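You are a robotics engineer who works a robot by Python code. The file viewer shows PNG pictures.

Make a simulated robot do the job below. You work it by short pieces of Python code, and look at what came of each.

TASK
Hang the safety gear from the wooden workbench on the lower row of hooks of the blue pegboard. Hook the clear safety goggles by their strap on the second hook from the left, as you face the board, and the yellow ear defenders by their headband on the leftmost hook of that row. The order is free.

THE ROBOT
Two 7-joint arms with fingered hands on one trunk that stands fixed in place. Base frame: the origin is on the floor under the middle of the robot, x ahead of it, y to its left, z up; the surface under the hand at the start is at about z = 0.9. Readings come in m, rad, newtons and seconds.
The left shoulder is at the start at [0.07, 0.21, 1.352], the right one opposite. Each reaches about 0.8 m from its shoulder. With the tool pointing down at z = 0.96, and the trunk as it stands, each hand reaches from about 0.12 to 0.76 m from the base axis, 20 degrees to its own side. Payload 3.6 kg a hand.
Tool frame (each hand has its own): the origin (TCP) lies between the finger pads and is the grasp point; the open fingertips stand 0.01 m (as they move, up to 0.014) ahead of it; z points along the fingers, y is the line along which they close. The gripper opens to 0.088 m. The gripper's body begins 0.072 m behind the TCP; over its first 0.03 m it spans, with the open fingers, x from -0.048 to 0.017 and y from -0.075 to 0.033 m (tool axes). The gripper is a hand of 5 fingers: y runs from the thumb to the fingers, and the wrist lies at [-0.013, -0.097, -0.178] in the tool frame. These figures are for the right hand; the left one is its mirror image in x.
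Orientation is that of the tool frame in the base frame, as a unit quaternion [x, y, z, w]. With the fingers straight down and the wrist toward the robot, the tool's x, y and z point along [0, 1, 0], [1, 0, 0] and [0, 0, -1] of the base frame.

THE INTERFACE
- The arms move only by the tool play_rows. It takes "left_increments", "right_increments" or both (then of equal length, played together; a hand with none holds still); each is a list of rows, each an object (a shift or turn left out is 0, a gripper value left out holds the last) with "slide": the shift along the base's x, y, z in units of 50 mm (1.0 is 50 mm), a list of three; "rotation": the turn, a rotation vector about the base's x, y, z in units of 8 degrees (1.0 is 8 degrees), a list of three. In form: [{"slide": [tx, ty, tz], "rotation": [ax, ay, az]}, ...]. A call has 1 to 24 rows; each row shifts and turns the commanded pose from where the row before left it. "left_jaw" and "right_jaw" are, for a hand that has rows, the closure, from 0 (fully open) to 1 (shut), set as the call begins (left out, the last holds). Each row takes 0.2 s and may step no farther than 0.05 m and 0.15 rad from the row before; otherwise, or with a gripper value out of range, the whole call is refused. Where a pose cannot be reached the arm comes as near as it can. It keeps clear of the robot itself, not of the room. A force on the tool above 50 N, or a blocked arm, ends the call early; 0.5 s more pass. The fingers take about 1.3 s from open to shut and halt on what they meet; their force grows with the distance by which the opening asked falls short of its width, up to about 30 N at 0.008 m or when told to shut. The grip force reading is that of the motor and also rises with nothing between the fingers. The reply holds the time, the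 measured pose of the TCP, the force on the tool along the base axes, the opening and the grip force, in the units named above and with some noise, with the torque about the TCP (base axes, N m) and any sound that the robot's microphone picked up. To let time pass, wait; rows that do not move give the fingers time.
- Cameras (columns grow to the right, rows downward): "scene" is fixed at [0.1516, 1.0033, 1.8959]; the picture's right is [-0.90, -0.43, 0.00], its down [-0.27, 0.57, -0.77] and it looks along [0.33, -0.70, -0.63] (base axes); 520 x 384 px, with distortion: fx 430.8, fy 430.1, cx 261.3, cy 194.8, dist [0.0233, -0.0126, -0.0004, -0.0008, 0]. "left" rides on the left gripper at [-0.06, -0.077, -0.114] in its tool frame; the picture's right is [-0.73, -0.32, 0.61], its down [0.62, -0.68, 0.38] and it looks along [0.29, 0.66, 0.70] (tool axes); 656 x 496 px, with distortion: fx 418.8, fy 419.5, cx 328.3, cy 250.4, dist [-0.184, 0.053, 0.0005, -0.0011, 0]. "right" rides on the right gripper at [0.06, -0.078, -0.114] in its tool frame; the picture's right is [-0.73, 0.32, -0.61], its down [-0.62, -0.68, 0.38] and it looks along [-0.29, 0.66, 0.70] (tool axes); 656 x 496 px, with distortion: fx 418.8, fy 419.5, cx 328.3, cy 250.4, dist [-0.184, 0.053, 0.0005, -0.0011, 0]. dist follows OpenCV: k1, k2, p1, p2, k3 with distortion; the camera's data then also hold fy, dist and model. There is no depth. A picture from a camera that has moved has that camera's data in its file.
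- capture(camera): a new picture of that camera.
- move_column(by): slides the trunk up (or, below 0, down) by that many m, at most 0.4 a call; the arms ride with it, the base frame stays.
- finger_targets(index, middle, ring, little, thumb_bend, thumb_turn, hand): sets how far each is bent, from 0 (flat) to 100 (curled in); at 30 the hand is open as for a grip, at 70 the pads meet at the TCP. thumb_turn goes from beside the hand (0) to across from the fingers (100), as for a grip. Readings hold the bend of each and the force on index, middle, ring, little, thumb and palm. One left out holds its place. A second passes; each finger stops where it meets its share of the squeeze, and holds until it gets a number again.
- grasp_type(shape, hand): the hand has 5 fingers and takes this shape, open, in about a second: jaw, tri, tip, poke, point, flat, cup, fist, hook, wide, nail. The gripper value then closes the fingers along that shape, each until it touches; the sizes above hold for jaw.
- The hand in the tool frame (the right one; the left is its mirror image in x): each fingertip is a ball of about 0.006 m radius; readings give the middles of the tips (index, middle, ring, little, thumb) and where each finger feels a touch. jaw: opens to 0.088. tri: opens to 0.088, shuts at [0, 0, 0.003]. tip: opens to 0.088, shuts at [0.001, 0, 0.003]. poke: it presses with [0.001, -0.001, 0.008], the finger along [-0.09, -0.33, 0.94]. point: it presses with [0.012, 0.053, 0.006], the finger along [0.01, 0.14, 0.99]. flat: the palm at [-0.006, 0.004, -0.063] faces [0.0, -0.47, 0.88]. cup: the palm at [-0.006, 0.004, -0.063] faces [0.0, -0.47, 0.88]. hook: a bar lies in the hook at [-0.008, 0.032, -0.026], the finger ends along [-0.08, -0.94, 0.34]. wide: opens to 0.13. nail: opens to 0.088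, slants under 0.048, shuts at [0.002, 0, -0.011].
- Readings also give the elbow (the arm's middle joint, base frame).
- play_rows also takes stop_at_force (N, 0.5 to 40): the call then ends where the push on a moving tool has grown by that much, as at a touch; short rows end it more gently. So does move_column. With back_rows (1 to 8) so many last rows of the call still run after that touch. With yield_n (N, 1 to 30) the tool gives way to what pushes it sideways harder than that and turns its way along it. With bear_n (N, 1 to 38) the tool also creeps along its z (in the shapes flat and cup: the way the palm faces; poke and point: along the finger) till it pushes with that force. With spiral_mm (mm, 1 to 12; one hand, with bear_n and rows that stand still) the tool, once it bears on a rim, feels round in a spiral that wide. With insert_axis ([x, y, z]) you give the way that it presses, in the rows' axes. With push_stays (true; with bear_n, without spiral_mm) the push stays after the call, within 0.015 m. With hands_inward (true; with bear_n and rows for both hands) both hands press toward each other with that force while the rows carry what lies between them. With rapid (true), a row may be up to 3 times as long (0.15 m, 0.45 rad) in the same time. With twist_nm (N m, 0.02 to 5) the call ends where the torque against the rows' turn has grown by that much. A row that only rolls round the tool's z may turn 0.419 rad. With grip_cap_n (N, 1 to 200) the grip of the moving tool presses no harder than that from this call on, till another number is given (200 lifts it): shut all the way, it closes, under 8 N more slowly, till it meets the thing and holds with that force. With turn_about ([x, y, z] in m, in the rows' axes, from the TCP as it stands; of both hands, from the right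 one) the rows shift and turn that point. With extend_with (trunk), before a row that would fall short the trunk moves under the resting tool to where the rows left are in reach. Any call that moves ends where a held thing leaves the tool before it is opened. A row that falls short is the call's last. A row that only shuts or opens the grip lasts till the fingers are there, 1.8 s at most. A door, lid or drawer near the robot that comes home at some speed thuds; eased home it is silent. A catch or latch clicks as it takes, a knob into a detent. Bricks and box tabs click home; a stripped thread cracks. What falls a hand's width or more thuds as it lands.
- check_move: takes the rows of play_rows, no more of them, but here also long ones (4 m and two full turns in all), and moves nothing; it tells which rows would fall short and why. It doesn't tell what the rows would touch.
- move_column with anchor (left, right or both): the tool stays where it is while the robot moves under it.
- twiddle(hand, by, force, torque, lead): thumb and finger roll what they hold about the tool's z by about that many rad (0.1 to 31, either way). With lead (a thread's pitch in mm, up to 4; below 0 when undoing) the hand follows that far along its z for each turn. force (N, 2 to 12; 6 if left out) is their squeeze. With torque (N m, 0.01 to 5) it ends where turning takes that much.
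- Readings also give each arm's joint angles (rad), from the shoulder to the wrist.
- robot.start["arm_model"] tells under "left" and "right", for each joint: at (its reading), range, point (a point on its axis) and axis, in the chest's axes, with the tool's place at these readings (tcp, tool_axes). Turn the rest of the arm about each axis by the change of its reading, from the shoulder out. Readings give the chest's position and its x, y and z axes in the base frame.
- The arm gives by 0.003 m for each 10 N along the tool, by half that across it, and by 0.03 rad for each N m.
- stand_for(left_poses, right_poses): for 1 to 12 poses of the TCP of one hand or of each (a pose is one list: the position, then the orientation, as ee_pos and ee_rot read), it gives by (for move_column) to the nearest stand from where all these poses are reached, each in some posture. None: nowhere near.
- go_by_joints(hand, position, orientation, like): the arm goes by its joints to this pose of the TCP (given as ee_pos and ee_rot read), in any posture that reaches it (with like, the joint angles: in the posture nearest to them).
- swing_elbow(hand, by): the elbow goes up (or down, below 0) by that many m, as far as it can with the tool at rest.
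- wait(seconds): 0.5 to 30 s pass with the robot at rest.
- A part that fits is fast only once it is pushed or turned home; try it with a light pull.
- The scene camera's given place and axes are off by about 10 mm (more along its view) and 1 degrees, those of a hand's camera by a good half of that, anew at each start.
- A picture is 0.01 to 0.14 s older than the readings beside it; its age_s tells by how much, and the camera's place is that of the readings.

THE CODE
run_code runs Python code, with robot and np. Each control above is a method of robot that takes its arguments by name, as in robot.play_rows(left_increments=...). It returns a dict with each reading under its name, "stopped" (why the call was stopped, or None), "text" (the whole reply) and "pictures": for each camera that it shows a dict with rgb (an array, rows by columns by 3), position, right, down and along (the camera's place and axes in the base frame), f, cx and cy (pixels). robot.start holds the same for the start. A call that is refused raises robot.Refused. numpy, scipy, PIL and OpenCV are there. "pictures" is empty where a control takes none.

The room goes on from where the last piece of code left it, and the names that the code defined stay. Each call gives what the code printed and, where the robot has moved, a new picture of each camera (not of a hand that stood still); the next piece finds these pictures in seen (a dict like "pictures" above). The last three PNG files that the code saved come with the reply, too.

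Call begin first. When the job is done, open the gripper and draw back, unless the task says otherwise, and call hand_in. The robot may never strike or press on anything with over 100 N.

Request:
begin()

```text
The code runs in /workdir/runs/start0.
clock: 0.0
left_ee_pos: [0.2935, 0.3852, 1.5485]
left_ee_rot: [0.707, 0.707, 0.0, 0.0]
left_contact_force: [0.3, -0.1, 0.3]
left_torque: [-0.02, 0.01, 0.02]
left_finger_gap: 0.0879
left_grasp_force: 0.0
left_shape: jaw
left_bend: [30.0, 30.0, 30.0, 30.0, 30.0, 97.0]
left_finger forces: [0.0, 0.0, 0.0, 0.0, 0.1, 0.0]
left_fingertips: [[-0.0053, 0.0488, 0.0025], [0.0095, 0.05, 0.0029], [0.0234, 0.0506, 0.0007], [0.036, 0.0483, -0.0162], [-0.0001, -0.0501, 0.0009]]
left_joint angles: [0.623, 2.525, -0.052, 1.702, 2.519, -1.41, 0.033]
left_elbow: [-0.054, 0.3884, 1.5735]
right_ee_pos: [0.4062, 0.0665, 1.5343]
right_ee_rot: [0.707, 0.707, 0.0, 0.0]
right_contact_force: [0.1, -0.7, -0.1]
right_torque: [0.02, 0.0, -0.03]
right_finger_gap: 0.0877
right_grasp_force: 0.1
right_shape: jaw
right_bend: [30.0, 30.0, 30.0, 30.0, 30.0, 97.0]
right_finger forces: [0.0, 0.0, 0.1, 0.1, 0.1, 0.1]
right_fingertips: [[0.0054, 0.0494, 0.0015], [-0.0087, 0.0506, 0.0034], [-0.0232, 0.0492, -0.0006], [-0.0358, 0.0481, -0.0153], [0.0001, -0.0505, 0.0008]]
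right_joint angles: [2.85, 0.045, -1.988, 1.34, -0.859, 1.41, -2.042]
right_elbow: [0.1708, -0.1972, 1.6456]
trunk travel left (down, up): [-0.888, 0.052]
chest position: [0.0015, 0.0016, 1.3523]
chest axes: [[1.0, 0.0, -0.001], [0.0, 1.0, -0.0014], [0.001, 0.0014, 1.0]]
at 0 s; pictures: scene, right, left
```

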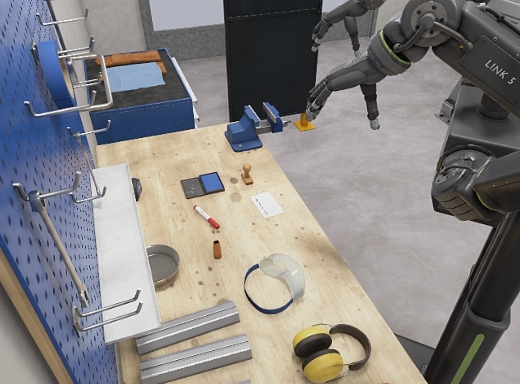

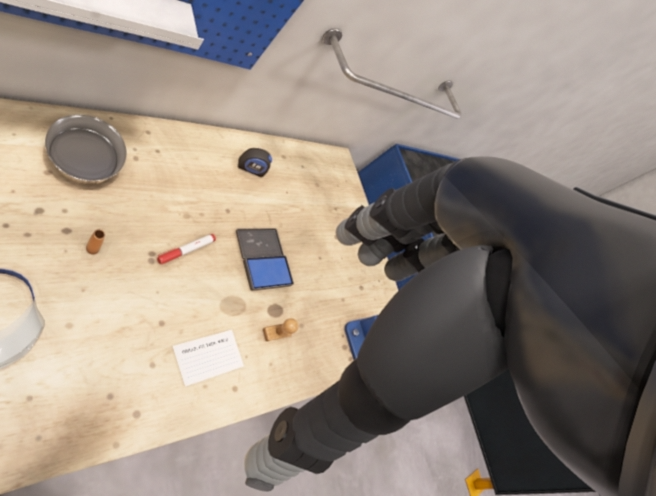

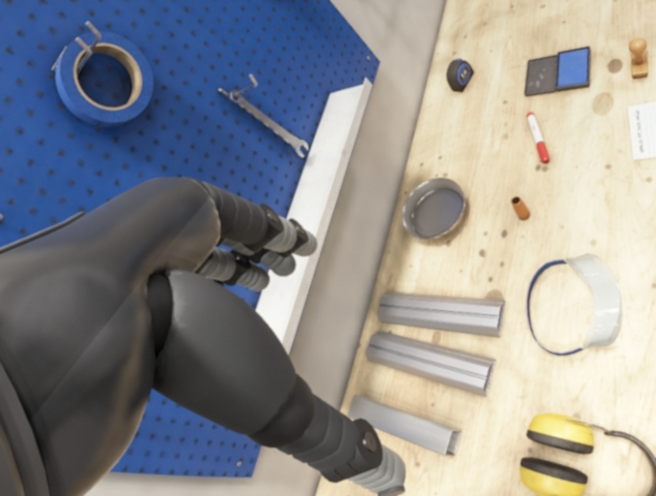

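```python
import numpy as np, cv2
from PIL import Image
s=robot.start
print(s.keys())
for k,p in s['pictures'].items():
    print(k,{a:(b if a!='rgb' else b.shape) for a,b in p.items()})
print(s['arm_model'])
im=Image.fromarray(s['pictures']['scene']['rgb']); im.resize((1560,1152),Image.LANCZOS).save('scene0.png')
im=Image.fromarray(s['pictures']['left']['rgb']); im.resize((1312,992),Image.LANCZOS).save('left0.png')
```

```text
dict_keys(['stopped', 'text', 'clock', 'left_ee_pos', 'left_ee_rot', 'left_contact_force', 'left_torque', 'left_finger_gap', 'left_grasp_force', 'left_shape', 'left_bend', 'left_finger forces', 'left_fingertips', 'left_joint angles', 'left_elbow', 'right_ee_pos', 'right_ee_rot', 'right_contact_force', 'right_torque', 'right_finger_gap', 'right_grasp_force', 'right_shape', 'right_bend', 'right_finger forces', 'right_fingertips', 'right_joint angles', 'right_elbow', 'trunk travel left (down, up)', 'chest position', 'chest axes', 'pictures', 'arm_model'])
scene {'position': array([0.1516, 1.0033, 1.8959]), 'right': array([-0.9037, -0.4283,  0.    ]), 'down': array([-0.2712,  0.5722, -0.774 ]), 'along': array([ 0.3315, -0.6994, -0.6332]), 'f': 430.8, 'cx': 261.3, 'cy': 194.8, 'fy': 430.1, 'dist': array([ 0.0233, -0.0126, -0.0004, -0.0008,  0.    ]), 'model': 'radial', 'age_s': 0.089, 'rgb': (384, 520, 3)}
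right {'position': array([0.3269, 0.1271, 1.648 ]), 'right': array([ 0.3242, -0.7245,  0.6082]), 'down': array([-0.6817, -0.6247, -0.3809]), 'along': array([ 0.6559, -0.2911, -0.6964]), 'f': 418.8, 'cx': 328.3, 'cy': 250.4, 'fy': 419.5, 'dist': array([-0.184 ,  0.053 ,  0.0005, -0.0011,  0.    ]), 'model': 'radial', 'age_s': 0.046, 'rgb': (496, 656, 3)}
left {'position': array([0.2165, 0.326 , 1.6633]), 'right': array([-0.3222, -0.7272, -0.606 ]), 'down': array([-0.6828,  0.6219, -0.3833]), 'along': array([ 0.6557,  0.2902, -0.6971]), 'f': 418.8, 'cx': 328.3, 'cy': 250.4, 'fy': 419.5, 'dist': array([-0.184 ,  0.053 ,  0.0005, -0.0011,  0.    ]), 'model': 'radial', 'age_s': 0.028, 'rgb': (496, 656, 3)}
{'left': {'at': [0.62221, 2.52532, -0.05288, 1.70187, 2.51816, -1.4097, 0.03316], 'range': [[-1.15192, 2.96706], [-0.40143, 2.56563], [-2.56563, 2.56563], [0.03491, 2.51327], [-2.86234, 2.86234], [-1.41372, 1.41372], [-3.00197, 3.00197]], 'point': [[0.0687, 0.1404, 0.0004], [0.0687, 0.2083, 0.0005], [0.0248, 0.2615, 0.0616], [-0.0533, 0.3866, 0.2203], [0.0185, 0.4003, 0.285], [0.1935, 0.3937, 0.3774], [0.2266, 0.3938, 0.3335]], 'axis': [[0.0, -1.0, -0.0014], [0.812, -0.0008, 0.5837], [0.4763, -0.5771, -0.6634], [0.294, 0.8156, -0.4984], [-0.8838, 0.0335, -0.4666], [-0.0263, -0.9994, -0.0219], [-0.6027, -0.0016, 0.7979]], 'slides': [False, False, False, False, False, False, False], 'tcp': [0.2906, 0.3814, 0.1997], 'tool_axes': [[-0.0002, 1.0, 0.0019], [1.0, 0.0002, 0.0012], [0.0012, 0.0019, -1.0]]}, 'right': {'at': [2.85047, 0.04468, -1.98776, 1.34094, -0.85905, 1.40935, -2.04273], 'range': [[-1.15192, 2.96706], [-0.40143, 2.56563], [-2.56563, 2.56563], [0.03491, 2.51327], [-2.86234, 2.86234], [-1.41372, 1.41372], [-3.00197, 3.00197]], 'point': [[0.0687, -0.1443, 0.0], [0.0687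, -0.2122, -0.0001], [0.095, -0.2165, 0.088], [0.168, -0.1997, 0.2913], [0.2158, -0.1252, 0.3324], [0.3058, 0.0489, 0.3611], [0.3389, 0.049, 0.3172]], 'axis': [[0.0, -1.0, -0.0014], [0.9582, 0.0004, -0.2862], [0.2859, -0.046, 0.9572], [-0.8709, 0.4042, 0.2795], [0.4543, 0.879, 0.1446], [-0.7107, 0.4555, -0.5362], [0.6032, 0.0022, -0.7976]], 'slides': [False, False, False, False, False, False, False], 'tcp': [0.4029, 0.062, 0.1835], 'tool_axes': [[-0.0006, 1.0, 0.0024], [1.0, 0.0006, 0.0017], [0.0017, 0.0024, -1.0]]}}
at 0 s; pictures: scene0.png, left0.png
```

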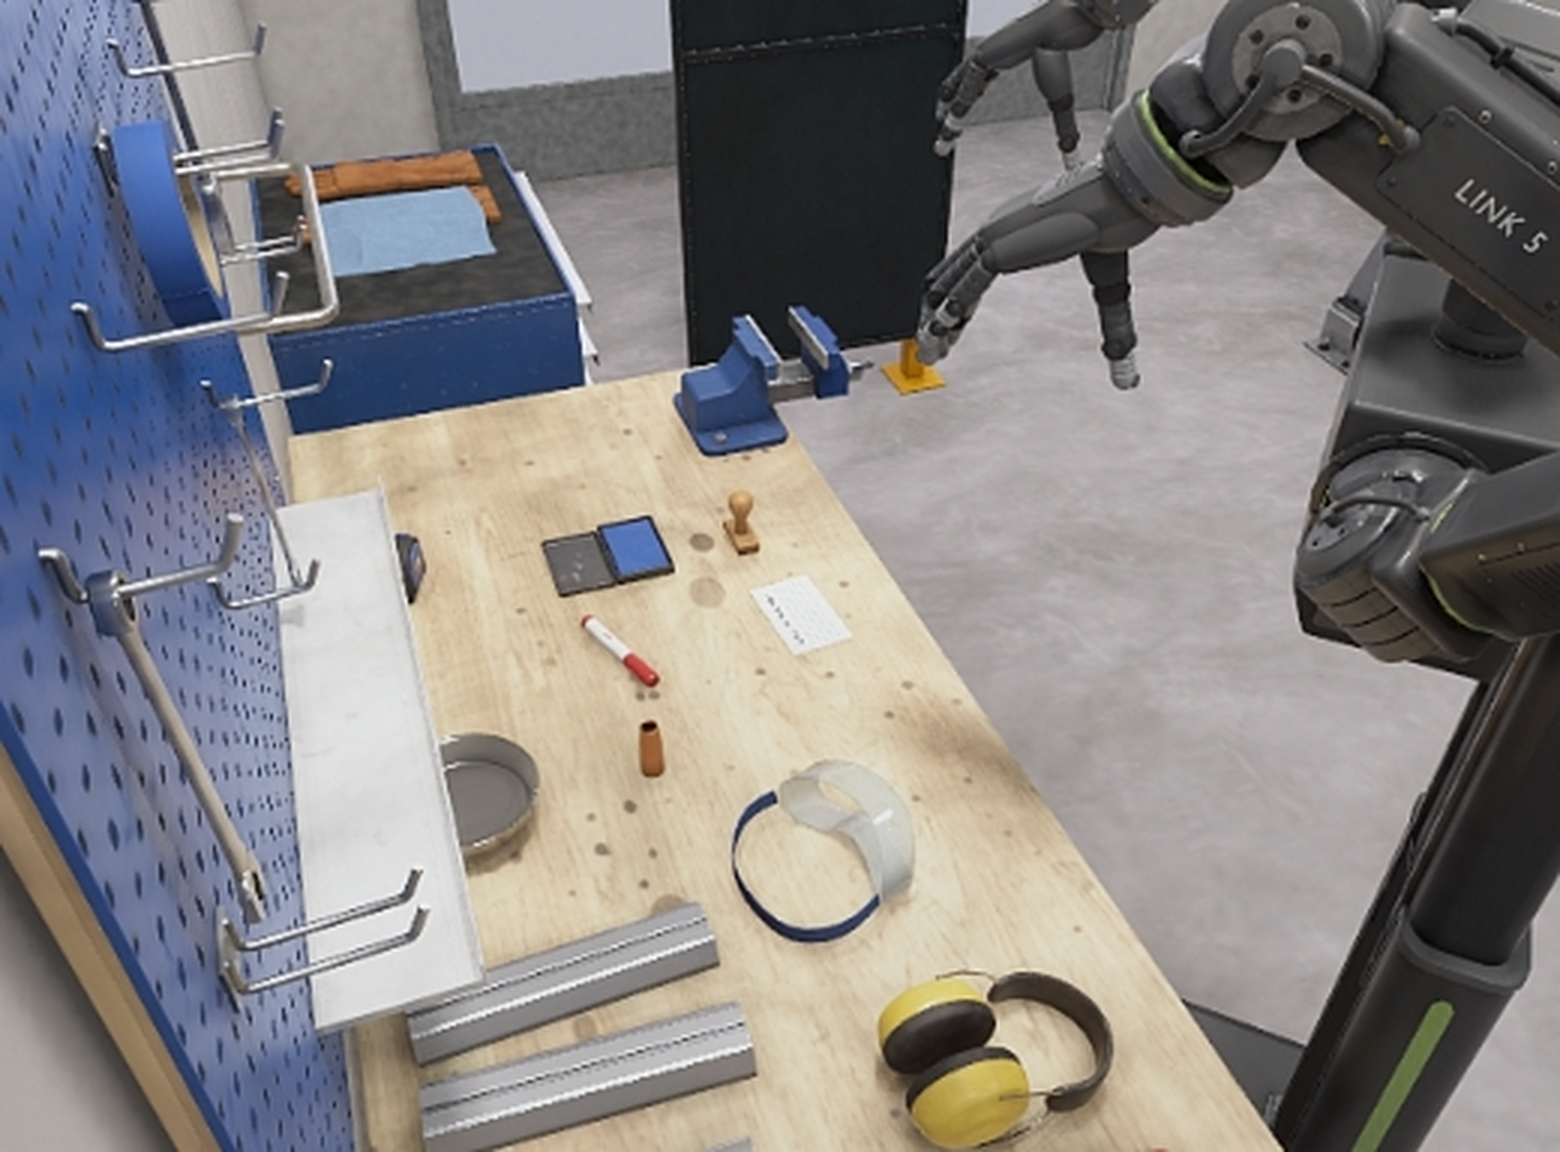

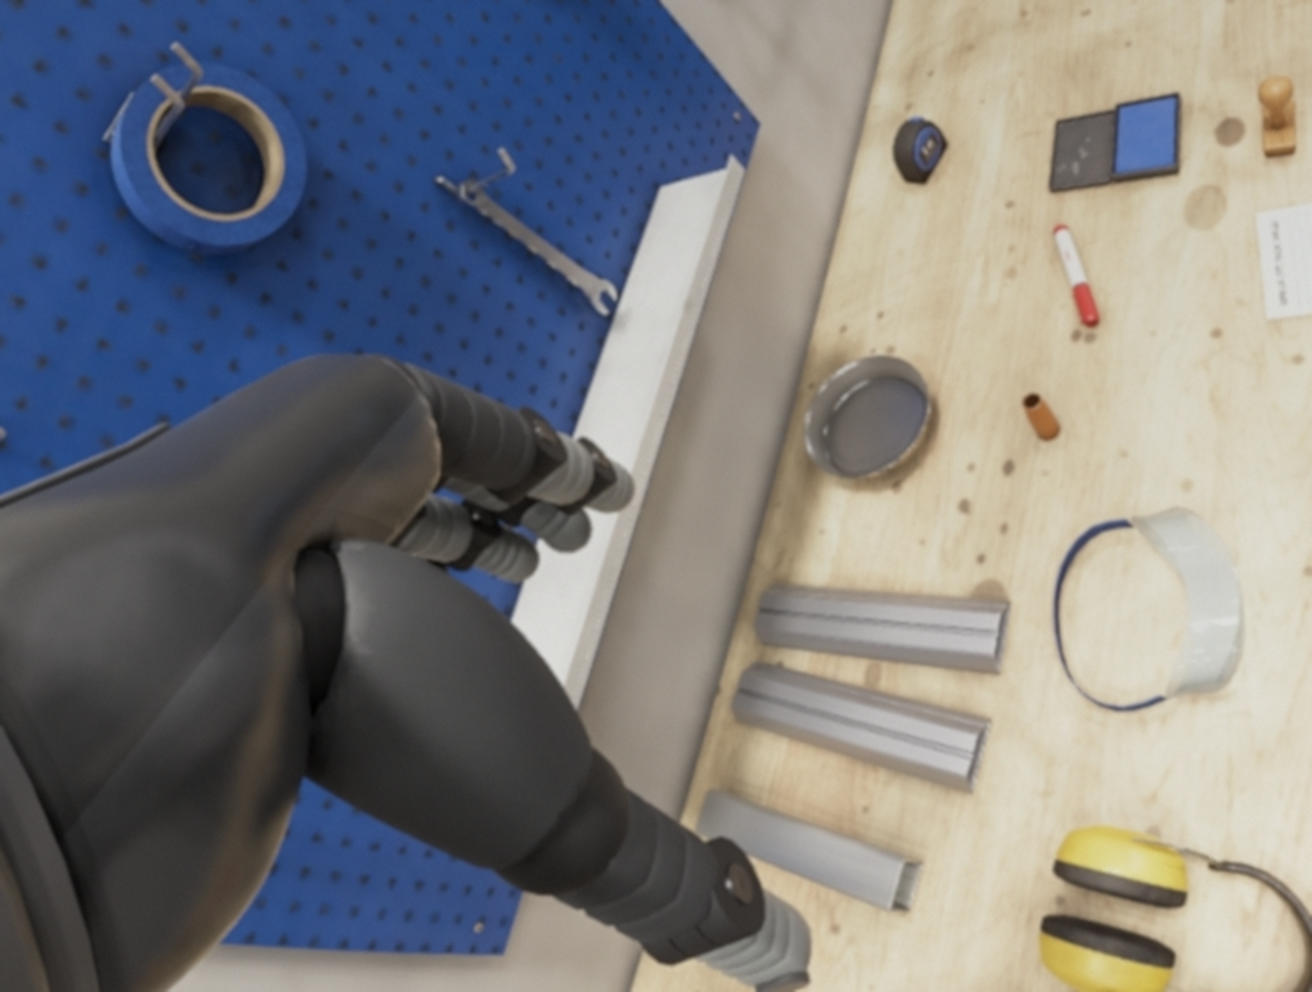

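```python
from scipy.spatial.transform import Rotation as Rot, Slerp
np.set_printoptions(precision=4,suppress=True,linewidth=160)
def Kof(p): return np.array([[p['f'],0,p['cx']],[0,p['fy'],p['cy']],[0,0,1]])
def Rof(p): return np.array([p['right'],p['down'],p['along']]).T
def ray(p,uv):
    n=cv2.undistortPointsIter(np.array([[uv]],float),Kof(p),np.array(p['dist']),None,None,(3,100,1e-9))[0,0]
    d=Rof(p)@np.array([n[0],n[1],1]); return np.array(p['position']),d/np.linalg.norm(d)
def onpl(p,uv,val=0.9,ax=2):
    o,d=ray(p,uv); return o+d*(val-o[ax])/d[ax]
def proj(p,X):
    X=np.atleast_2d(X).astype(float); c=(X-p['position'])@Rof(p)
    uv,_=cv2.projectPoints(c,np.zeros(3),np.zeros(3),Kof(p),np.array(p['dist'])); return uv[:,0]
def tri(*obs):
    A=np.zeros((3,3));b=np.zeros(3)
    rs=[ray(p,uv) for p,uv in obs]
    for o,d in rs:
        M=np.eye(3)-np.outer(d,d);A+=M;b+=M@o
    X=np.linalg.solve(A,b)
    return X,np.array([np.linalg.norm(np.cross(X-o,d)) for o,d in rs])
P0=s['pictures']; S0,L0,R0=P0['scene'],P0['left'],P0['right']
print('marker red',tri((S0,(652/3,680/3)),(L0,(1090/2,320/2)),(R0,(162,259))))
print('nozzle top',tri((S0,(650/3,727/3)),(L0,(1032/2,402/2)),(R0,(99,234))))
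print('pad corner',tri((S0,(673/3,570/3)),(L0,(1177/2,172/2)),(R0,(292,284))))
print('shelf corner',tri((S0,(381/3,483/3)),(L0,(733/2,157/2)),(R0,(203,39))))
print('hook tip wrench',tri((S0,(328/3,362/3)),(L0,(502/2,151/2))))
for n,uv in dict(strapfar=(790,930),lens=(910,850),band=(1105,1030),cup1=(935,1010),cup2=(970,1100)).items():
    print(n,onpl(S0,(uv[0]/3,uv[1]/3),0.92))
print('bench edges',[onpl(S0,(u/3,v/3)) for u,v in [(1280,1150),(800,450),(290,437),(360,1150)]])
```

```text
marker red (array([0.7295, 0.121 , 0.9012]), array([0.003 , 0.0003, 0.0031]))
nozzle top (array([0.6635, 0.2306, 0.9561]), array([0.0042, 0.0008, 0.0035]))
pad corner (array([ 0.8697, -0.1278,  0.8446]), array([0.0212, 0.0334, 0.0446]))
shelf corner (array([0.8857, 0.295 , 1.2314]), array([0.0008, 0.0009, 0.0001]))
hook tip wrench (array([0.7842, 0.4141, 1.4357]), array([0.0044, 0.0044]))
strapfar [0.4474 0.3664 0.92  ]
lens [0.3826 0.2354 0.92  ]
band [0.167  0.3433 0.92  ]
cup1 [0.3019 0.3867 0.92  ]
cup2 [0.2486 0.4509 0.92  ]
bench edges [array([0.0162, 0.3739, 0.9   ]), array([ 0.7796, -0.3741,  0.9   ]), array([ 1.4416, -0.0955,  0.9   ]), array([0.6726, 0.6847, 0.9   ])]
at 0 s; pictures: none, as the robot has not moved
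```

```python
last=dict(s)
def upd(r):
    global last
    for k,v in r.items():
        if k!='pictures': last[k]=v
    return r
def pose(h): return np.array(last[h+'_ee_pos'],float),Rot.from_quat(last[h+'_ee_rot'])
def rows_to(p0,R0_,p1,R1,step=0.03,astep=0.10,nmin=1):
    dp=np.array(p1)-p0; rv=(R1*R0_.inv()).as_rotvec()
    n=max(nmin,int(np.ceil(max(np.linalg.norm(dp)/step,np.linalg.norm(rv)/astep))))
    return [{'slide':list(map(float,dp/n/0.05)),'rotation':list(map(float,rv/n/np.radians(8)))} for _ in range(n)]
def rep(r,h):
    print(h,'pos',np.array(r[h+'_ee_pos']),'rot',np.array(r[h+'_ee_rot']),'F',r[h+'_contact_force'],'T',r[h+'_torque'],'gap',r[h+'_finger_gap'],'grip',r[h+'_grasp_force'],'stopped',r['stopped'],'t',r['clock'])
    print('   q',r[h+'_joint angles'],'elbow',r[h+'_elbow'],'ff',r[h+'_finger forces'],'chest',r['chest position'])
def move(h,p1=None,R1=None,step=0.03,astep=0.10,nmin=1,quiet=False,**kw):
    p0,R0_=pose(h)
    p1=p0 if p1 is None else np.array(p1,float); R1=R0_ if R1 is None else R1
    rows=rows_to(p0,R0_,p1,R1,step,astep,nmin)
    for i in range(0,len(rows),24):
        r=upd(robot.play_rows(**{h+'_increments':rows[i:i+24]},**kw))
        if r['stopped']: break
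    if not quiet:
        rep(r,h); pp,RR=pose(h); print('   err',pp-p1,np.degrees((RR*R1.inv()).magnitude()))
    return r
def chk(h,wps):
    p0,R0_=pose(h); rows=[]
    for p1,R1 in wps:
        rows+=rows_to(p0,R0_,np.array(p1,float),R1,0.1,0.3); p0,R0_=np.array(p1,float),R1
    r=robot.check_move(**{h+'_increments':rows}); print(len(rows),'rows:',r['text'] if isinstance(r,dict) else r); return r
Rdown=Rot.from_matrix(np.array([[0,1,0],[1,0,0],[0,0,-1]]).T)
def ori(yaw,pitch,roll=0):
    # yaw about z; pitch: raise the fingers from straight down toward forward; roll about tool z
    return Rot.from_euler('z',yaw,degrees=True)*Rot.from_euler('y',-pitch,degrees=True)*Rdown*Rot.from_euler('z',roll,degrees=True)
for n,uv in dict(dbl1=(418,872),dbl2=(423,910),single=(315,562),wr=(328,362)).items():
    print(n,onpl(S0,(uv[0]/3,uv[1]/3),1.436))
Rv=ori(35,40); print(Rv.as_matrix(), Rv.apply([0.29,0.66,0.70]))
r=chk('left',[((0.33,0.42,1.45),Rv)])
```

```text
dbl1 [0.4521 0.7455 1.436 ]
dbl2 [0.4375 0.7609 1.436 ]
single [0.6434 0.5919 1.436 ]
wr [0.7908 0.4085 1.436 ]
[[-0.5736  0.6275  0.5265]
 [ 0.8192  0.4394  0.3687]
 [ 0.      0.6428 -0.766 ]] [ 0.6164  0.7856 -0.112 ]
4 rows: left hand would fall short: row 4 (row 4: joint 4 at its end (1 is at the shoulder); short by 0.007 m and 0.052 rad; the last pose is in reach with the trunk moved by -0.05 m; with extend_with the robot looks for a place from which the rows are in reach)
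left fingertips at the last pose, as now bent (base frame): [[0.363, 0.437, 1.482], [0.356, 0.45, 1.482], [0.347, 0.46, 1.485], [0.33, 0.464, 1.495], [0.298, 0.398, 1.419]]
at 0 s; pictures: scene
```

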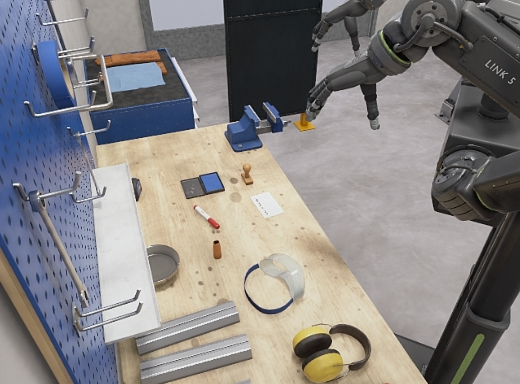

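```python
Rv=ori(30,35)
r=chk('left',[((0.34,0.42,1.54),Rv)])
r=move('left',(0.34,0.42,1.54),Rv)
```

```text
3 rows: every row is in reach
left fingertips at the last pose, as now bent (base frame): [[0.377, 0.435, 1.569], [0.371, 0.448, 1.569], [0.363, 0.46, 1.571], [0.347, 0.465, 1.583], [0.304, 0.399, 1.513]]
left pos [0.3377 0.4187 1.5411] rot [0.478 0.826 0.259 0.15 ] F [-0.3, -0.2, 0.5] T [0.0, -0.01, 0.01] gap 0.0879 grip 0.1 stopped None t 2.9
   q [0.881, 2.311, -0.049, 2.197, 1.548, -1.168, 0.995] elbow [-0.0716, 0.4388, 1.5051] ff [0.1, 0.0, 0.0, 0.0, 0.1, 0.0] chest [0.0017, 0.0012, 1.3528]
   err [-0.0023 -0.0013  0.0011] 0.21174259248910737
at 3 s; pictures: scene, left
```

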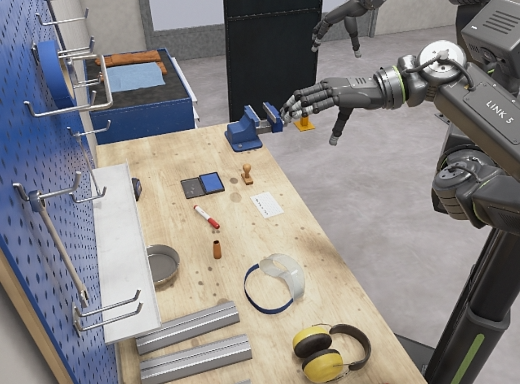

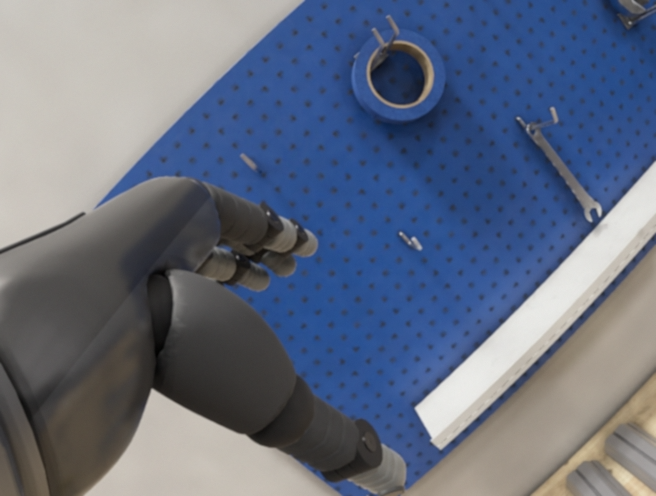

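```python
L1=seen['left']; S1=seen['scene']
def big(p,name,sc=2,box=None):
    im=Image.fromarray(p['rgb'])
    if box: im=im.crop(box)
    im.resize((int(im.width*sc),int(im.height*sc)),Image.BICUBIC).save(name)
big(L1,'L1.png')
Rv=ori(55,25)
r=chk('left',[((0.30,0.56,1.50),Rv)])
r=move('left',(0.30,0.56,1.50),Rv)
L2=robot.capture(camera='left')['pictures']['left']; big(L2,'L2.png')
```

```text
2 rows: every row is in reach
left fingertips at the last pose, as now bent (base frame): [[0.331, 0.594, 1.52], [0.32, 0.603, 1.52], [0.308, 0.61, 1.522], [0.292, 0.611, 1.536], [0.275, 0.523, 1.479]]
left pos [0.3002 0.5606 1.5015] rot [0.294 0.931 0.206 0.064] F [-0.4, 0.1, 0.4] T [-0.04, 0.0, -0.01] gap 0.0879 grip 0.0 stopped None t 4.5
   q [0.873, 2.368, -0.347, 2.009, 1.422, -1.295, 1.014] elbow [-0.0764, 0.4306, 1.5138] ff [0.0, 0.0, 0.0, 0.0, 0.1, 0.0] chest [0.0016, 0.0016, 1.3528]
   err [0.0002 0.0006 0.0015] 0.14159363359065352
at 5 s; pictures: scene, left, L1.png, L2.png
```

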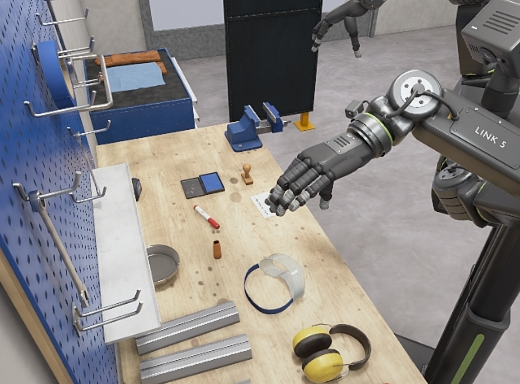

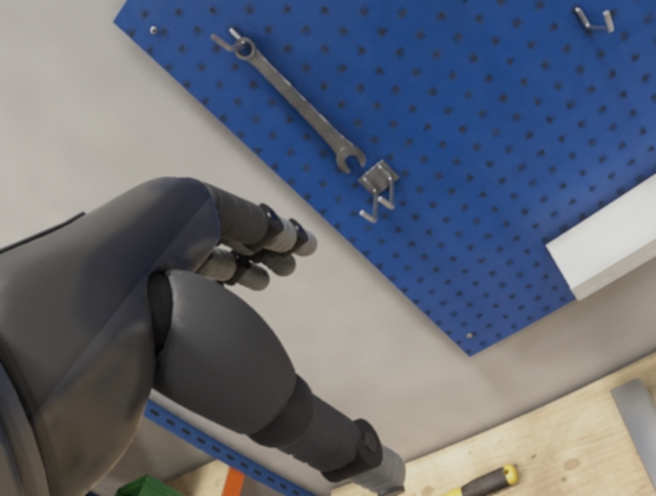

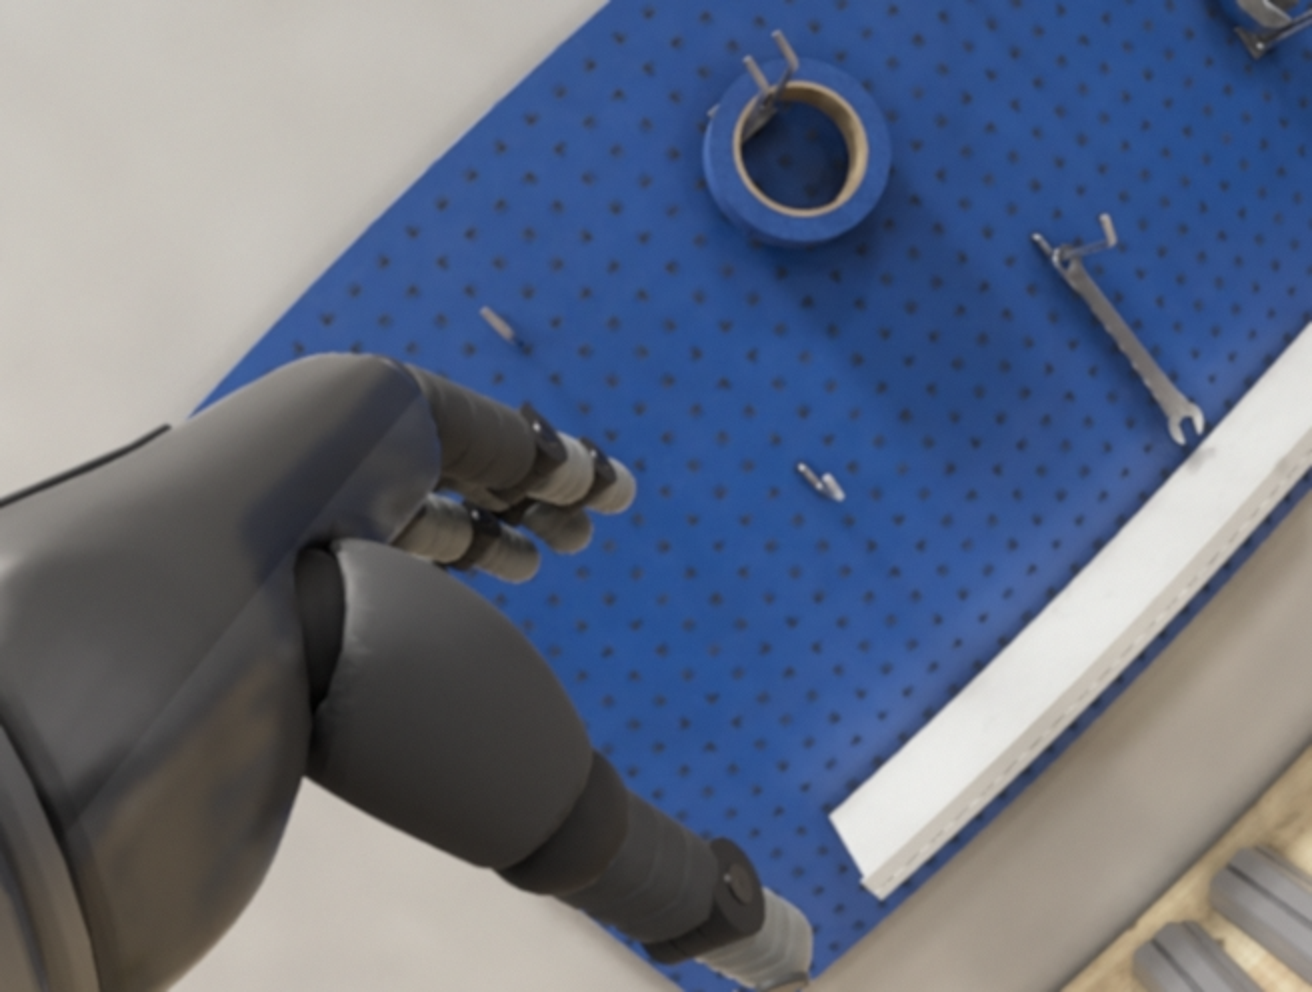

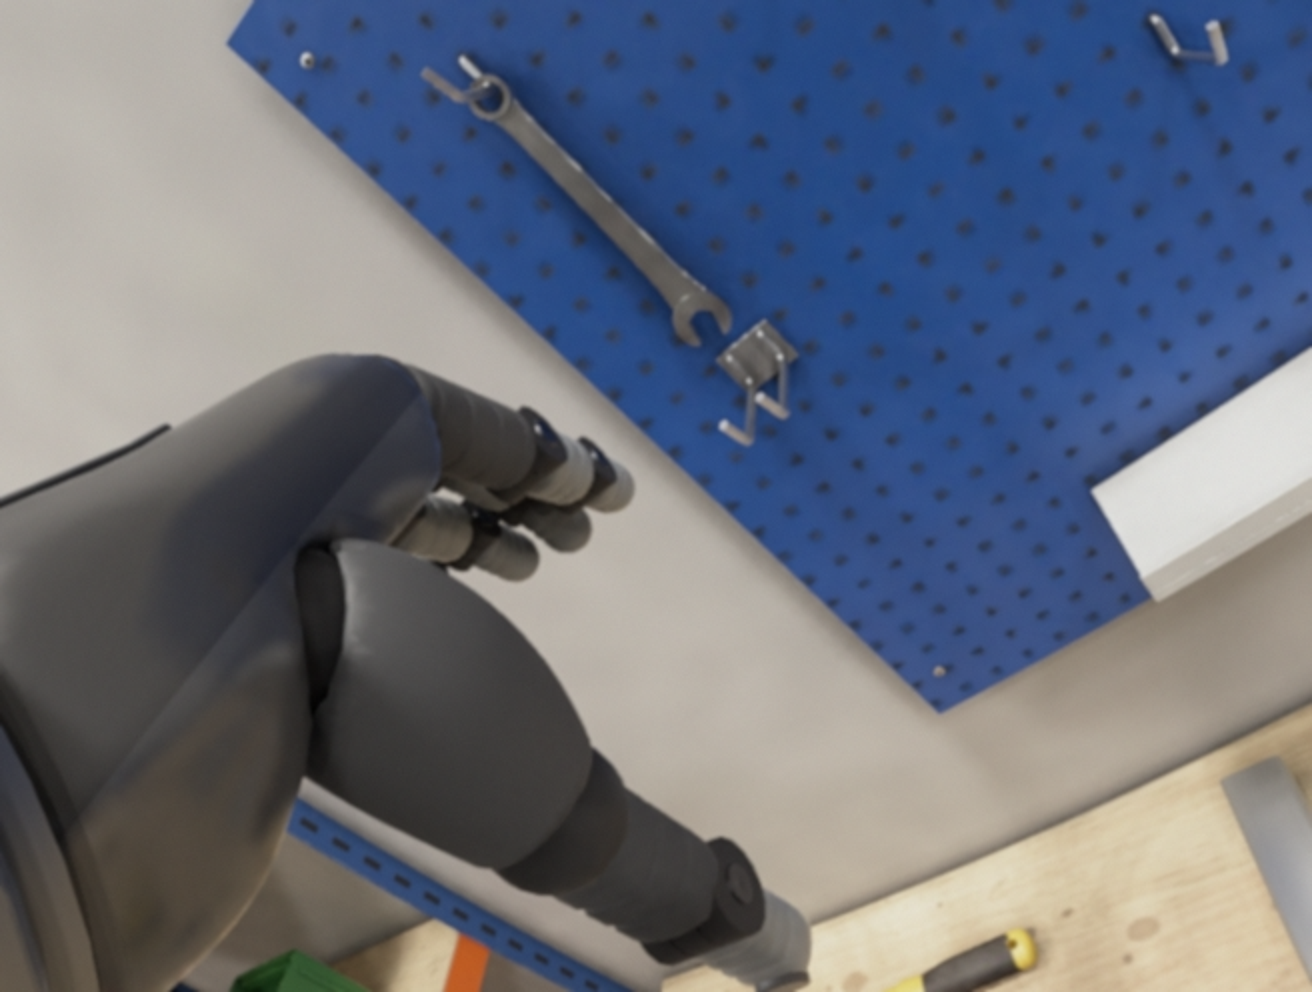

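```python
def o3(p,u,v): return (p,((u+.5)/3-.5,(v+.5)/3-.5))
def o2(p,u,v): return (p,((u+.5)/2-.5,(v+.5)/2-.5))
H={}
for n,obs in dict(
 dR_tip=[o3(S0,418,872),o2(L2,760,398)], dR_bend=[o3(S0,410,903),o2(L2,785,414)], dR_root=[o3(S0,243,945),o2(L2,780,355)],
 dL_tip=[o3(S0,423,910),o2(L2,724,426)], dL_bend=[o3(S0,415,938),o2(L2,749,441)], dL_root=[o3(S0,243,985),o2(L2,749,381)],
 s_tip=[o3(S0,315,562),o2(L2,1213,22),o2(L1,825,476)], s_bend=[o3(S0,305,590),o2(L2,1222,60),o2(L1,841,497)], s_root=[o3(S0,225,603),o2(L2,1175,52),o2(L1,820,487)],
 s_top=[o3(S0,212,580),o2(L2,1156,18),o2(L1,802,466)],
 w_tip=[o3(S0,328,362),o2(L1,1104,216),o2(L0,502,151)],
 shelfLF=[o3(S0,484,978),o2(L2,1155,598),o2(L1,880,897)], shelfLB=[o3(S0,316,1030),o2(L2,1092,490),o2(L1,831,818)],
 up_tip=[o3(S0,236,517),o2(L2,427,72)], upw_bot=[o3(S0,255,915),o2(L2,712,335)],
 up2_tip=[o3(S0,283,275),o2(L1,486,311)],
 ).items():
    X,e=tri(*obs); H[n]=X; print(n,X,e,'n,u',(X[0]+X[1])*.7071,(X[1]-X[0])*.7071)
```

```text
dR_tip [0.45   0.7463 1.4357] [0.0026 0.0026] n,u 0.8459347749239648 0.2095291230271192
dR_bend [0.4554 0.7512 1.4179] [0.0015 0.0015] n,u 0.8531909091997938 0.20921365351889804
dR_root [0.505  0.8004 1.4179] [0.0028 0.0028] n,u 0.9230235311685446 0.2088526575128924
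dL_tip [0.4349 0.7618 1.4356] [0.003 0.003] n,u 0.8462112479857019 0.2311621054584471
dL_bend [0.4401 0.766  1.4187] [0.0025 0.0025] n,u 0.8528038689689709 0.23045444279315738
dL_root [0.4895 0.8158 1.4179] [0.0038 0.0038] n,u 0.9229660992406687 0.23073643333447472
s_tip [0.6409 0.5939 1.4352] [0.0032 0.001  0.0024] n,u 0.8731285755257608 -0.03326007003205876
s_bend [0.6477 0.6005 1.4159] [0.0042 0.0013 0.0028] n,u 0.882563611753794 -0.03336066992954149
s_root [0.6779 0.631  1.4164] [0.0057 0.0023 0.0034] n,u 0.925479354681576 -0.03314646613586027
s_top [0.6801 0.6323 1.4342] [0.005  0.002  0.0031] n,u 0.9280370112647084 -0.0338302751571221
w_tip [0.7844 0.4146 1.4358] [0.0051 0.0012 0.004 ] n,u 0.847813341565592 -0.2615068602111471
shelfLF [0.5028 0.673  1.2201] [0.0054 0.0025 0.0031] n,u 0.831424678450911 0.12040137597427762
shelfLB [0.571  0.7429 1.2218] [0.0035 0.0007 0.003 ] n,u 0.9290415744686792 0.12160046687235443
up_tip [0.46   0.7711 1.6388] [0.0052 0.0052] n,u 0.8705406484282097 0.22001488849155051
upw_bot [0.4843 0.8027 1.4542] [0.0025 0.0025] n,u 0.9100332207271429 0.22510296333923124
up2_tip [0.5686 0.6288 1.64  ] [0.0051 0.0051] n,u 0.8466160225952478 0.042571513340064114
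at 5 s; pictures: none, as the robot has not moved
```

```python
print('rail',tri(o3(S0,335,310),(R0,(350,77))),tri(o3(S0,305,170),(R0,(457,113))))
NV=np.array([.70711,.70711,0]); UV=np.array([-.70711,.70711,0]); ZV=np.array([0,0,1.])
def B(n,u,z): return n*NV+u*UV+z*ZV
def toB(X): X=np.array(X); return np.stack([X@NV,X@UV,X[...,2]],-1)
AM=s['arm_model']
def fk(h,q,chest=None,full=False):
    m=AM[h]; R=np.eye(3); t=np.zeros(3); pts=[]
    for i in range(7):
        a=np.array(m['axis'][i]);a=a/np.linalg.norm(a); c=np.array(m['point'][i])
        pts.append(R@c+t)
        Ri=Rot.from_rotvec(a*(q[i]-m['at'][i])).as_matrix()
        t=t+R@(c-Ri@c); R=R@Ri
    c0=np.array(last['chest position']) if chest is None else np.array([0.0015,0.0015,chest])
    p=R@np.array(m['tcp'])+t+c0; Rt=R@np.array(m['tool_axes']).T
    if full: return p,Rt,np.array(pts)+c0
    return p,Rt
print(fk('left',last['left_joint angles'],full=True),pose('left')[0],pose('left')[1].as_matrix())
from scipy.optimize import least_squares
def ik(h,p,R,q0=None,chest=None,margin=0.05,w=0.003):
    rg=np.array(AM[h]['range']); lo,hi=rg[:,0]+margin,rg[:,1]-margin
    q0=np.array(last[h+'_joint angles'] if q0 is None else q0); Rm=R.as_matrix()
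    def f(q):
        pp,RR=fk(h,q,chest); return np.r_[(pp-p),0.3*Rot.from_matrix(RR@Rm.T).as_rotvec(),w*(q-q0)]
    r=least_squares(f,np.clip(q0,lo+1e-3,hi-1e-3),bounds=(lo,hi),max_nfev=60)
    return r.x,np.linalg.norm(r.fun[:3]),np.linalg.norm(r.fun[3:6])/0.3
for p,R in [((0.33,0.45,1.20),ori(0,0)),((0.33,0.48,1.2),ori(0,-20)),((0.25,0.50,1.2),ori(20,-20)),((0.25,0.50,1.2),ori(-20,-20))]:
    chk('left',[(p,R)]); print(ik('left',np.array(p),R))
```

```text
rail (array([1.1195, 0.0746, 1.243 ]), array([0.0058, 0.0058])) (array([ 1.4132, -0.2128,  1.2447]), array([0.0039, 0.0039]))
(array([0.2987, 0.5569, 1.5035]), array([[-0.8194,  0.5198,  0.2415],
       [ 0.5732,  0.7413,  0.3492],
       [ 0.0025,  0.4246, -0.9054]]), array([[ 0.0703,  0.142 ,  1.3532],
       [ 0.0703,  0.2099,  1.3533],
       [ 0.0197,  0.2742,  1.3957],
       [-0.0751,  0.4312,  1.511 ],
       [ 0.0081,  0.4454,  1.56  ],
       [ 0.1951,  0.4302,  1.6234],
       [ 0.2228,  0.4701,  1.5976]])) [0.3002 0.5606 1.5015] [[-0.8189  0.5212  0.2404]
 [ 0.574   0.7422  0.346 ]
 [ 0.002   0.4213 -0.9069]]
4 rows: every row is in reach
left fingertips at the last pose, as now bent (base frame): [[0.379, 0.445, 1.198], [0.38, 0.459, 1.197], [0.38, 0.473, 1.2], [0.378, 0.486, 1.216], [0.28, 0.45, 1.198]]
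(array([ 0.9654,  2.1817, -1.138 ,  2.2853,  1.6299, -0.66  ,  0.2358]), np.float64(7.009255468850242e-05), np.float64(0.0002942156706678384))
5 rows: every row is in reach
left fingertips at the last pose, as now bent (base frame): [[0.376, 0.475, 1.181], [0.377, 0.489, 1.18], [0.378, 0.503, 1.183], [0.381, 0.516, 1.199], [0.283, 0.48, 1.216]]
(array([ 0.7887,  1.9869, -0.8756,  2.0221,  1.7769, -1.1159,  0.1334]), np.float64(4.43210719783861e-05), np.float64(0.00019254423245221476))
4 rows: every row is in reach
left fingertips at the last pose, as now bent (base frame): [[0.295, 0.511, 1.181], [0.29, 0.524, 1.18], [0.287, 0.538, 1.183], [0.285, 0.551, 1.198], [0.206, 0.484, 1.216]]
(array([ 0.9677,  2.2574, -1.1306,  2.1744,  1.7492, -1.0472,  0.3543]), np.float64(4.571450675107651e-05), np.float64(0.00017738912809961213))
5 rows: every row is in reach
left fingertips at the last pose, as now bent (base frame): [[0.292, 0.48, 1.181], [0.297, 0.493, 1.18], [0.303, 0.506, 1.183], [0.311, 0.517, 1.199], [0.206, 0.516, 1.216]]
(array([ 1.1075,  2.1774, -1.1875,  2.0847,  1.9202, -1.1703, -0.4393]), np.float64(6.851260988618105e-05), np.float64(0.00028774625562072816))
at 5 s; pictures: scene
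```

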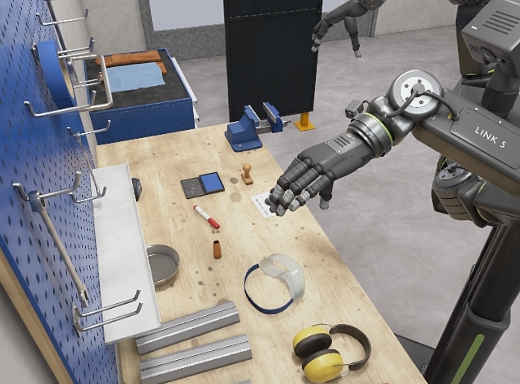

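```python
r=move('left',(0.33,0.46,1.17),ori(0,-20))
L3=robot.capture(camera='left')['pictures']['left']; big(L3,'L3.png')
```

```text
left pos [0.3306 0.4604 1.1686] rot [ 0.697  0.696 -0.123 -0.123] F [-0.7, -0.1, -0.2] T [0.0, 0.02, 0.01] gap 0.0879 grip 0.2 stopped None t 7.7
   q [0.874, 1.941, -0.995, 2.108, 1.655, -1.087, 0.246] elbow [0.0134, 0.5054, 1.419] ff [0.0, 0.0, 0.1, 0.1, 0.0, 0.1] chest [0.0028, 0.0024, 1.3533]
   err [ 0.0006  0.0004 -0.0014] 0.08639856129748014
at 8 s; pictures: scene, left, L3.png
```

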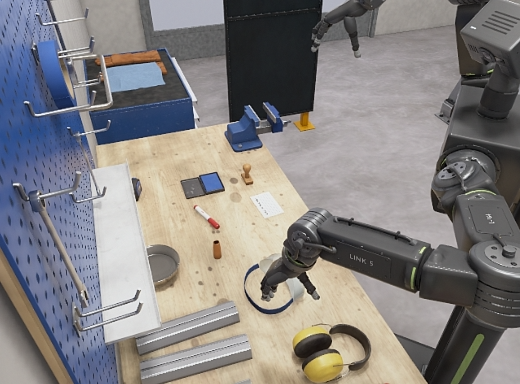

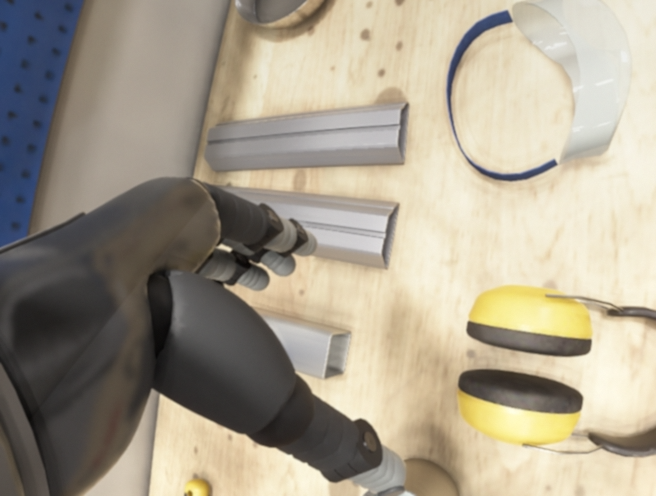

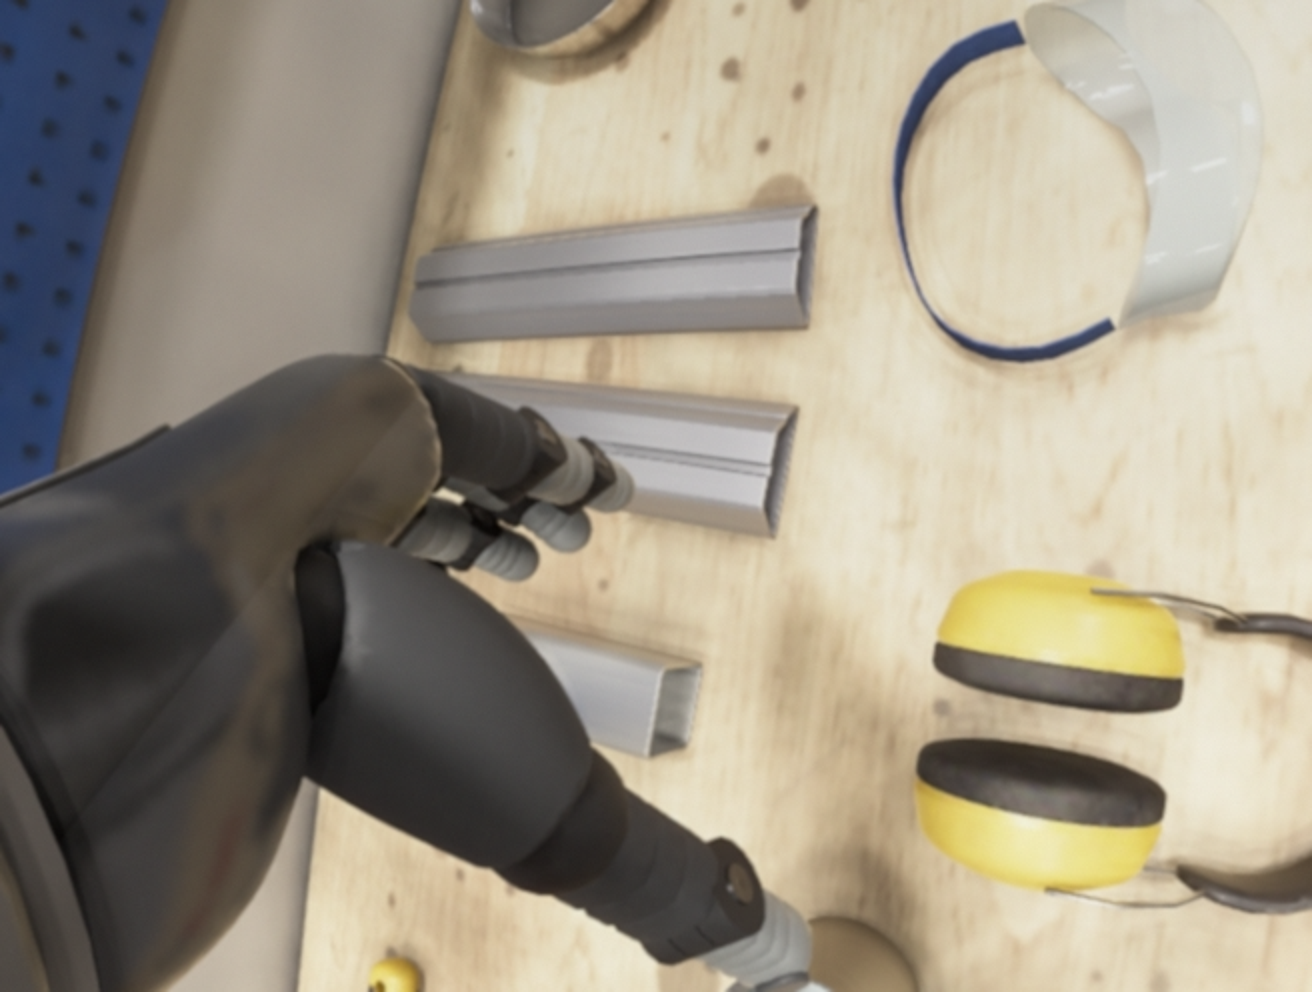

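```python
r=chk('left',[((0.32,0.34,1.10),ori(-10,-20)),((0.19,0.47,1.12),ori(0,-28))])
r=move('left',(0.32,0.34,1.10),ori(-10,-20))
L4=robot.capture(camera='left')['pictures']['left']; big(L4,'L4.png')
r=move('left',(0.19,0.47,1.12),ori(0,-28))
L5=robot.capture(camera='left')['pictures']['left']; big(L5,'L5.png')
```

```text
4 rows: every row is in reach
left fingertips at the last pose, as now bent (base frame): [[0.232, 0.465, 1.097], [0.233, 0.479, 1.095], [0.234, 0.493, 1.098], [0.24, 0.506, 1.113], [0.145, 0.47, 1.143]]
left pos [0.3208 0.3395 1.1005] rot [ 0.753  0.635 -0.11  -0.132] F [0.4, 1.2, 1.0] T [0.0, 0.0, -0.02] gap 0.0879 grip 0.1 stopped None t 9.3
   q [0.756, 1.745, -1.033, 2.412, 1.272, -1.047, 0.62] elbow [0.0617, 0.5165, 1.3832] ff [0.0, 0.0, 0.0, 0.1, 0.0, 0.1] chest [0.0023, 0.0031, 1.3525]
   err [ 0.0008 -0.0005  0.0005] 0.3539776255643158
left pos [0.1892 0.4697 1.1204] rot [ 0.688  0.685 -0.169 -0.169] F [-0.4, -0.1, 0.0] T [-0.02, -0.01, 0.01] gap 0.0879 grip 0.1 stopped None t 11.3
   q [0.81, 2.304, -1.349, 2.316, 1.696, -0.81, 0.028] elbow [-0.0571, 0.4561, 1.4865] ff [0.0, 0.1, 0.0, 0.1, 0.0, 0.0] chest [0.0009, 0.0021, 1.3534]
   err [-0.0008 -0.0003  0.0004] 0.4182068453913333
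at 11 s; pictures: scene, left, L4.png, L5.png
```

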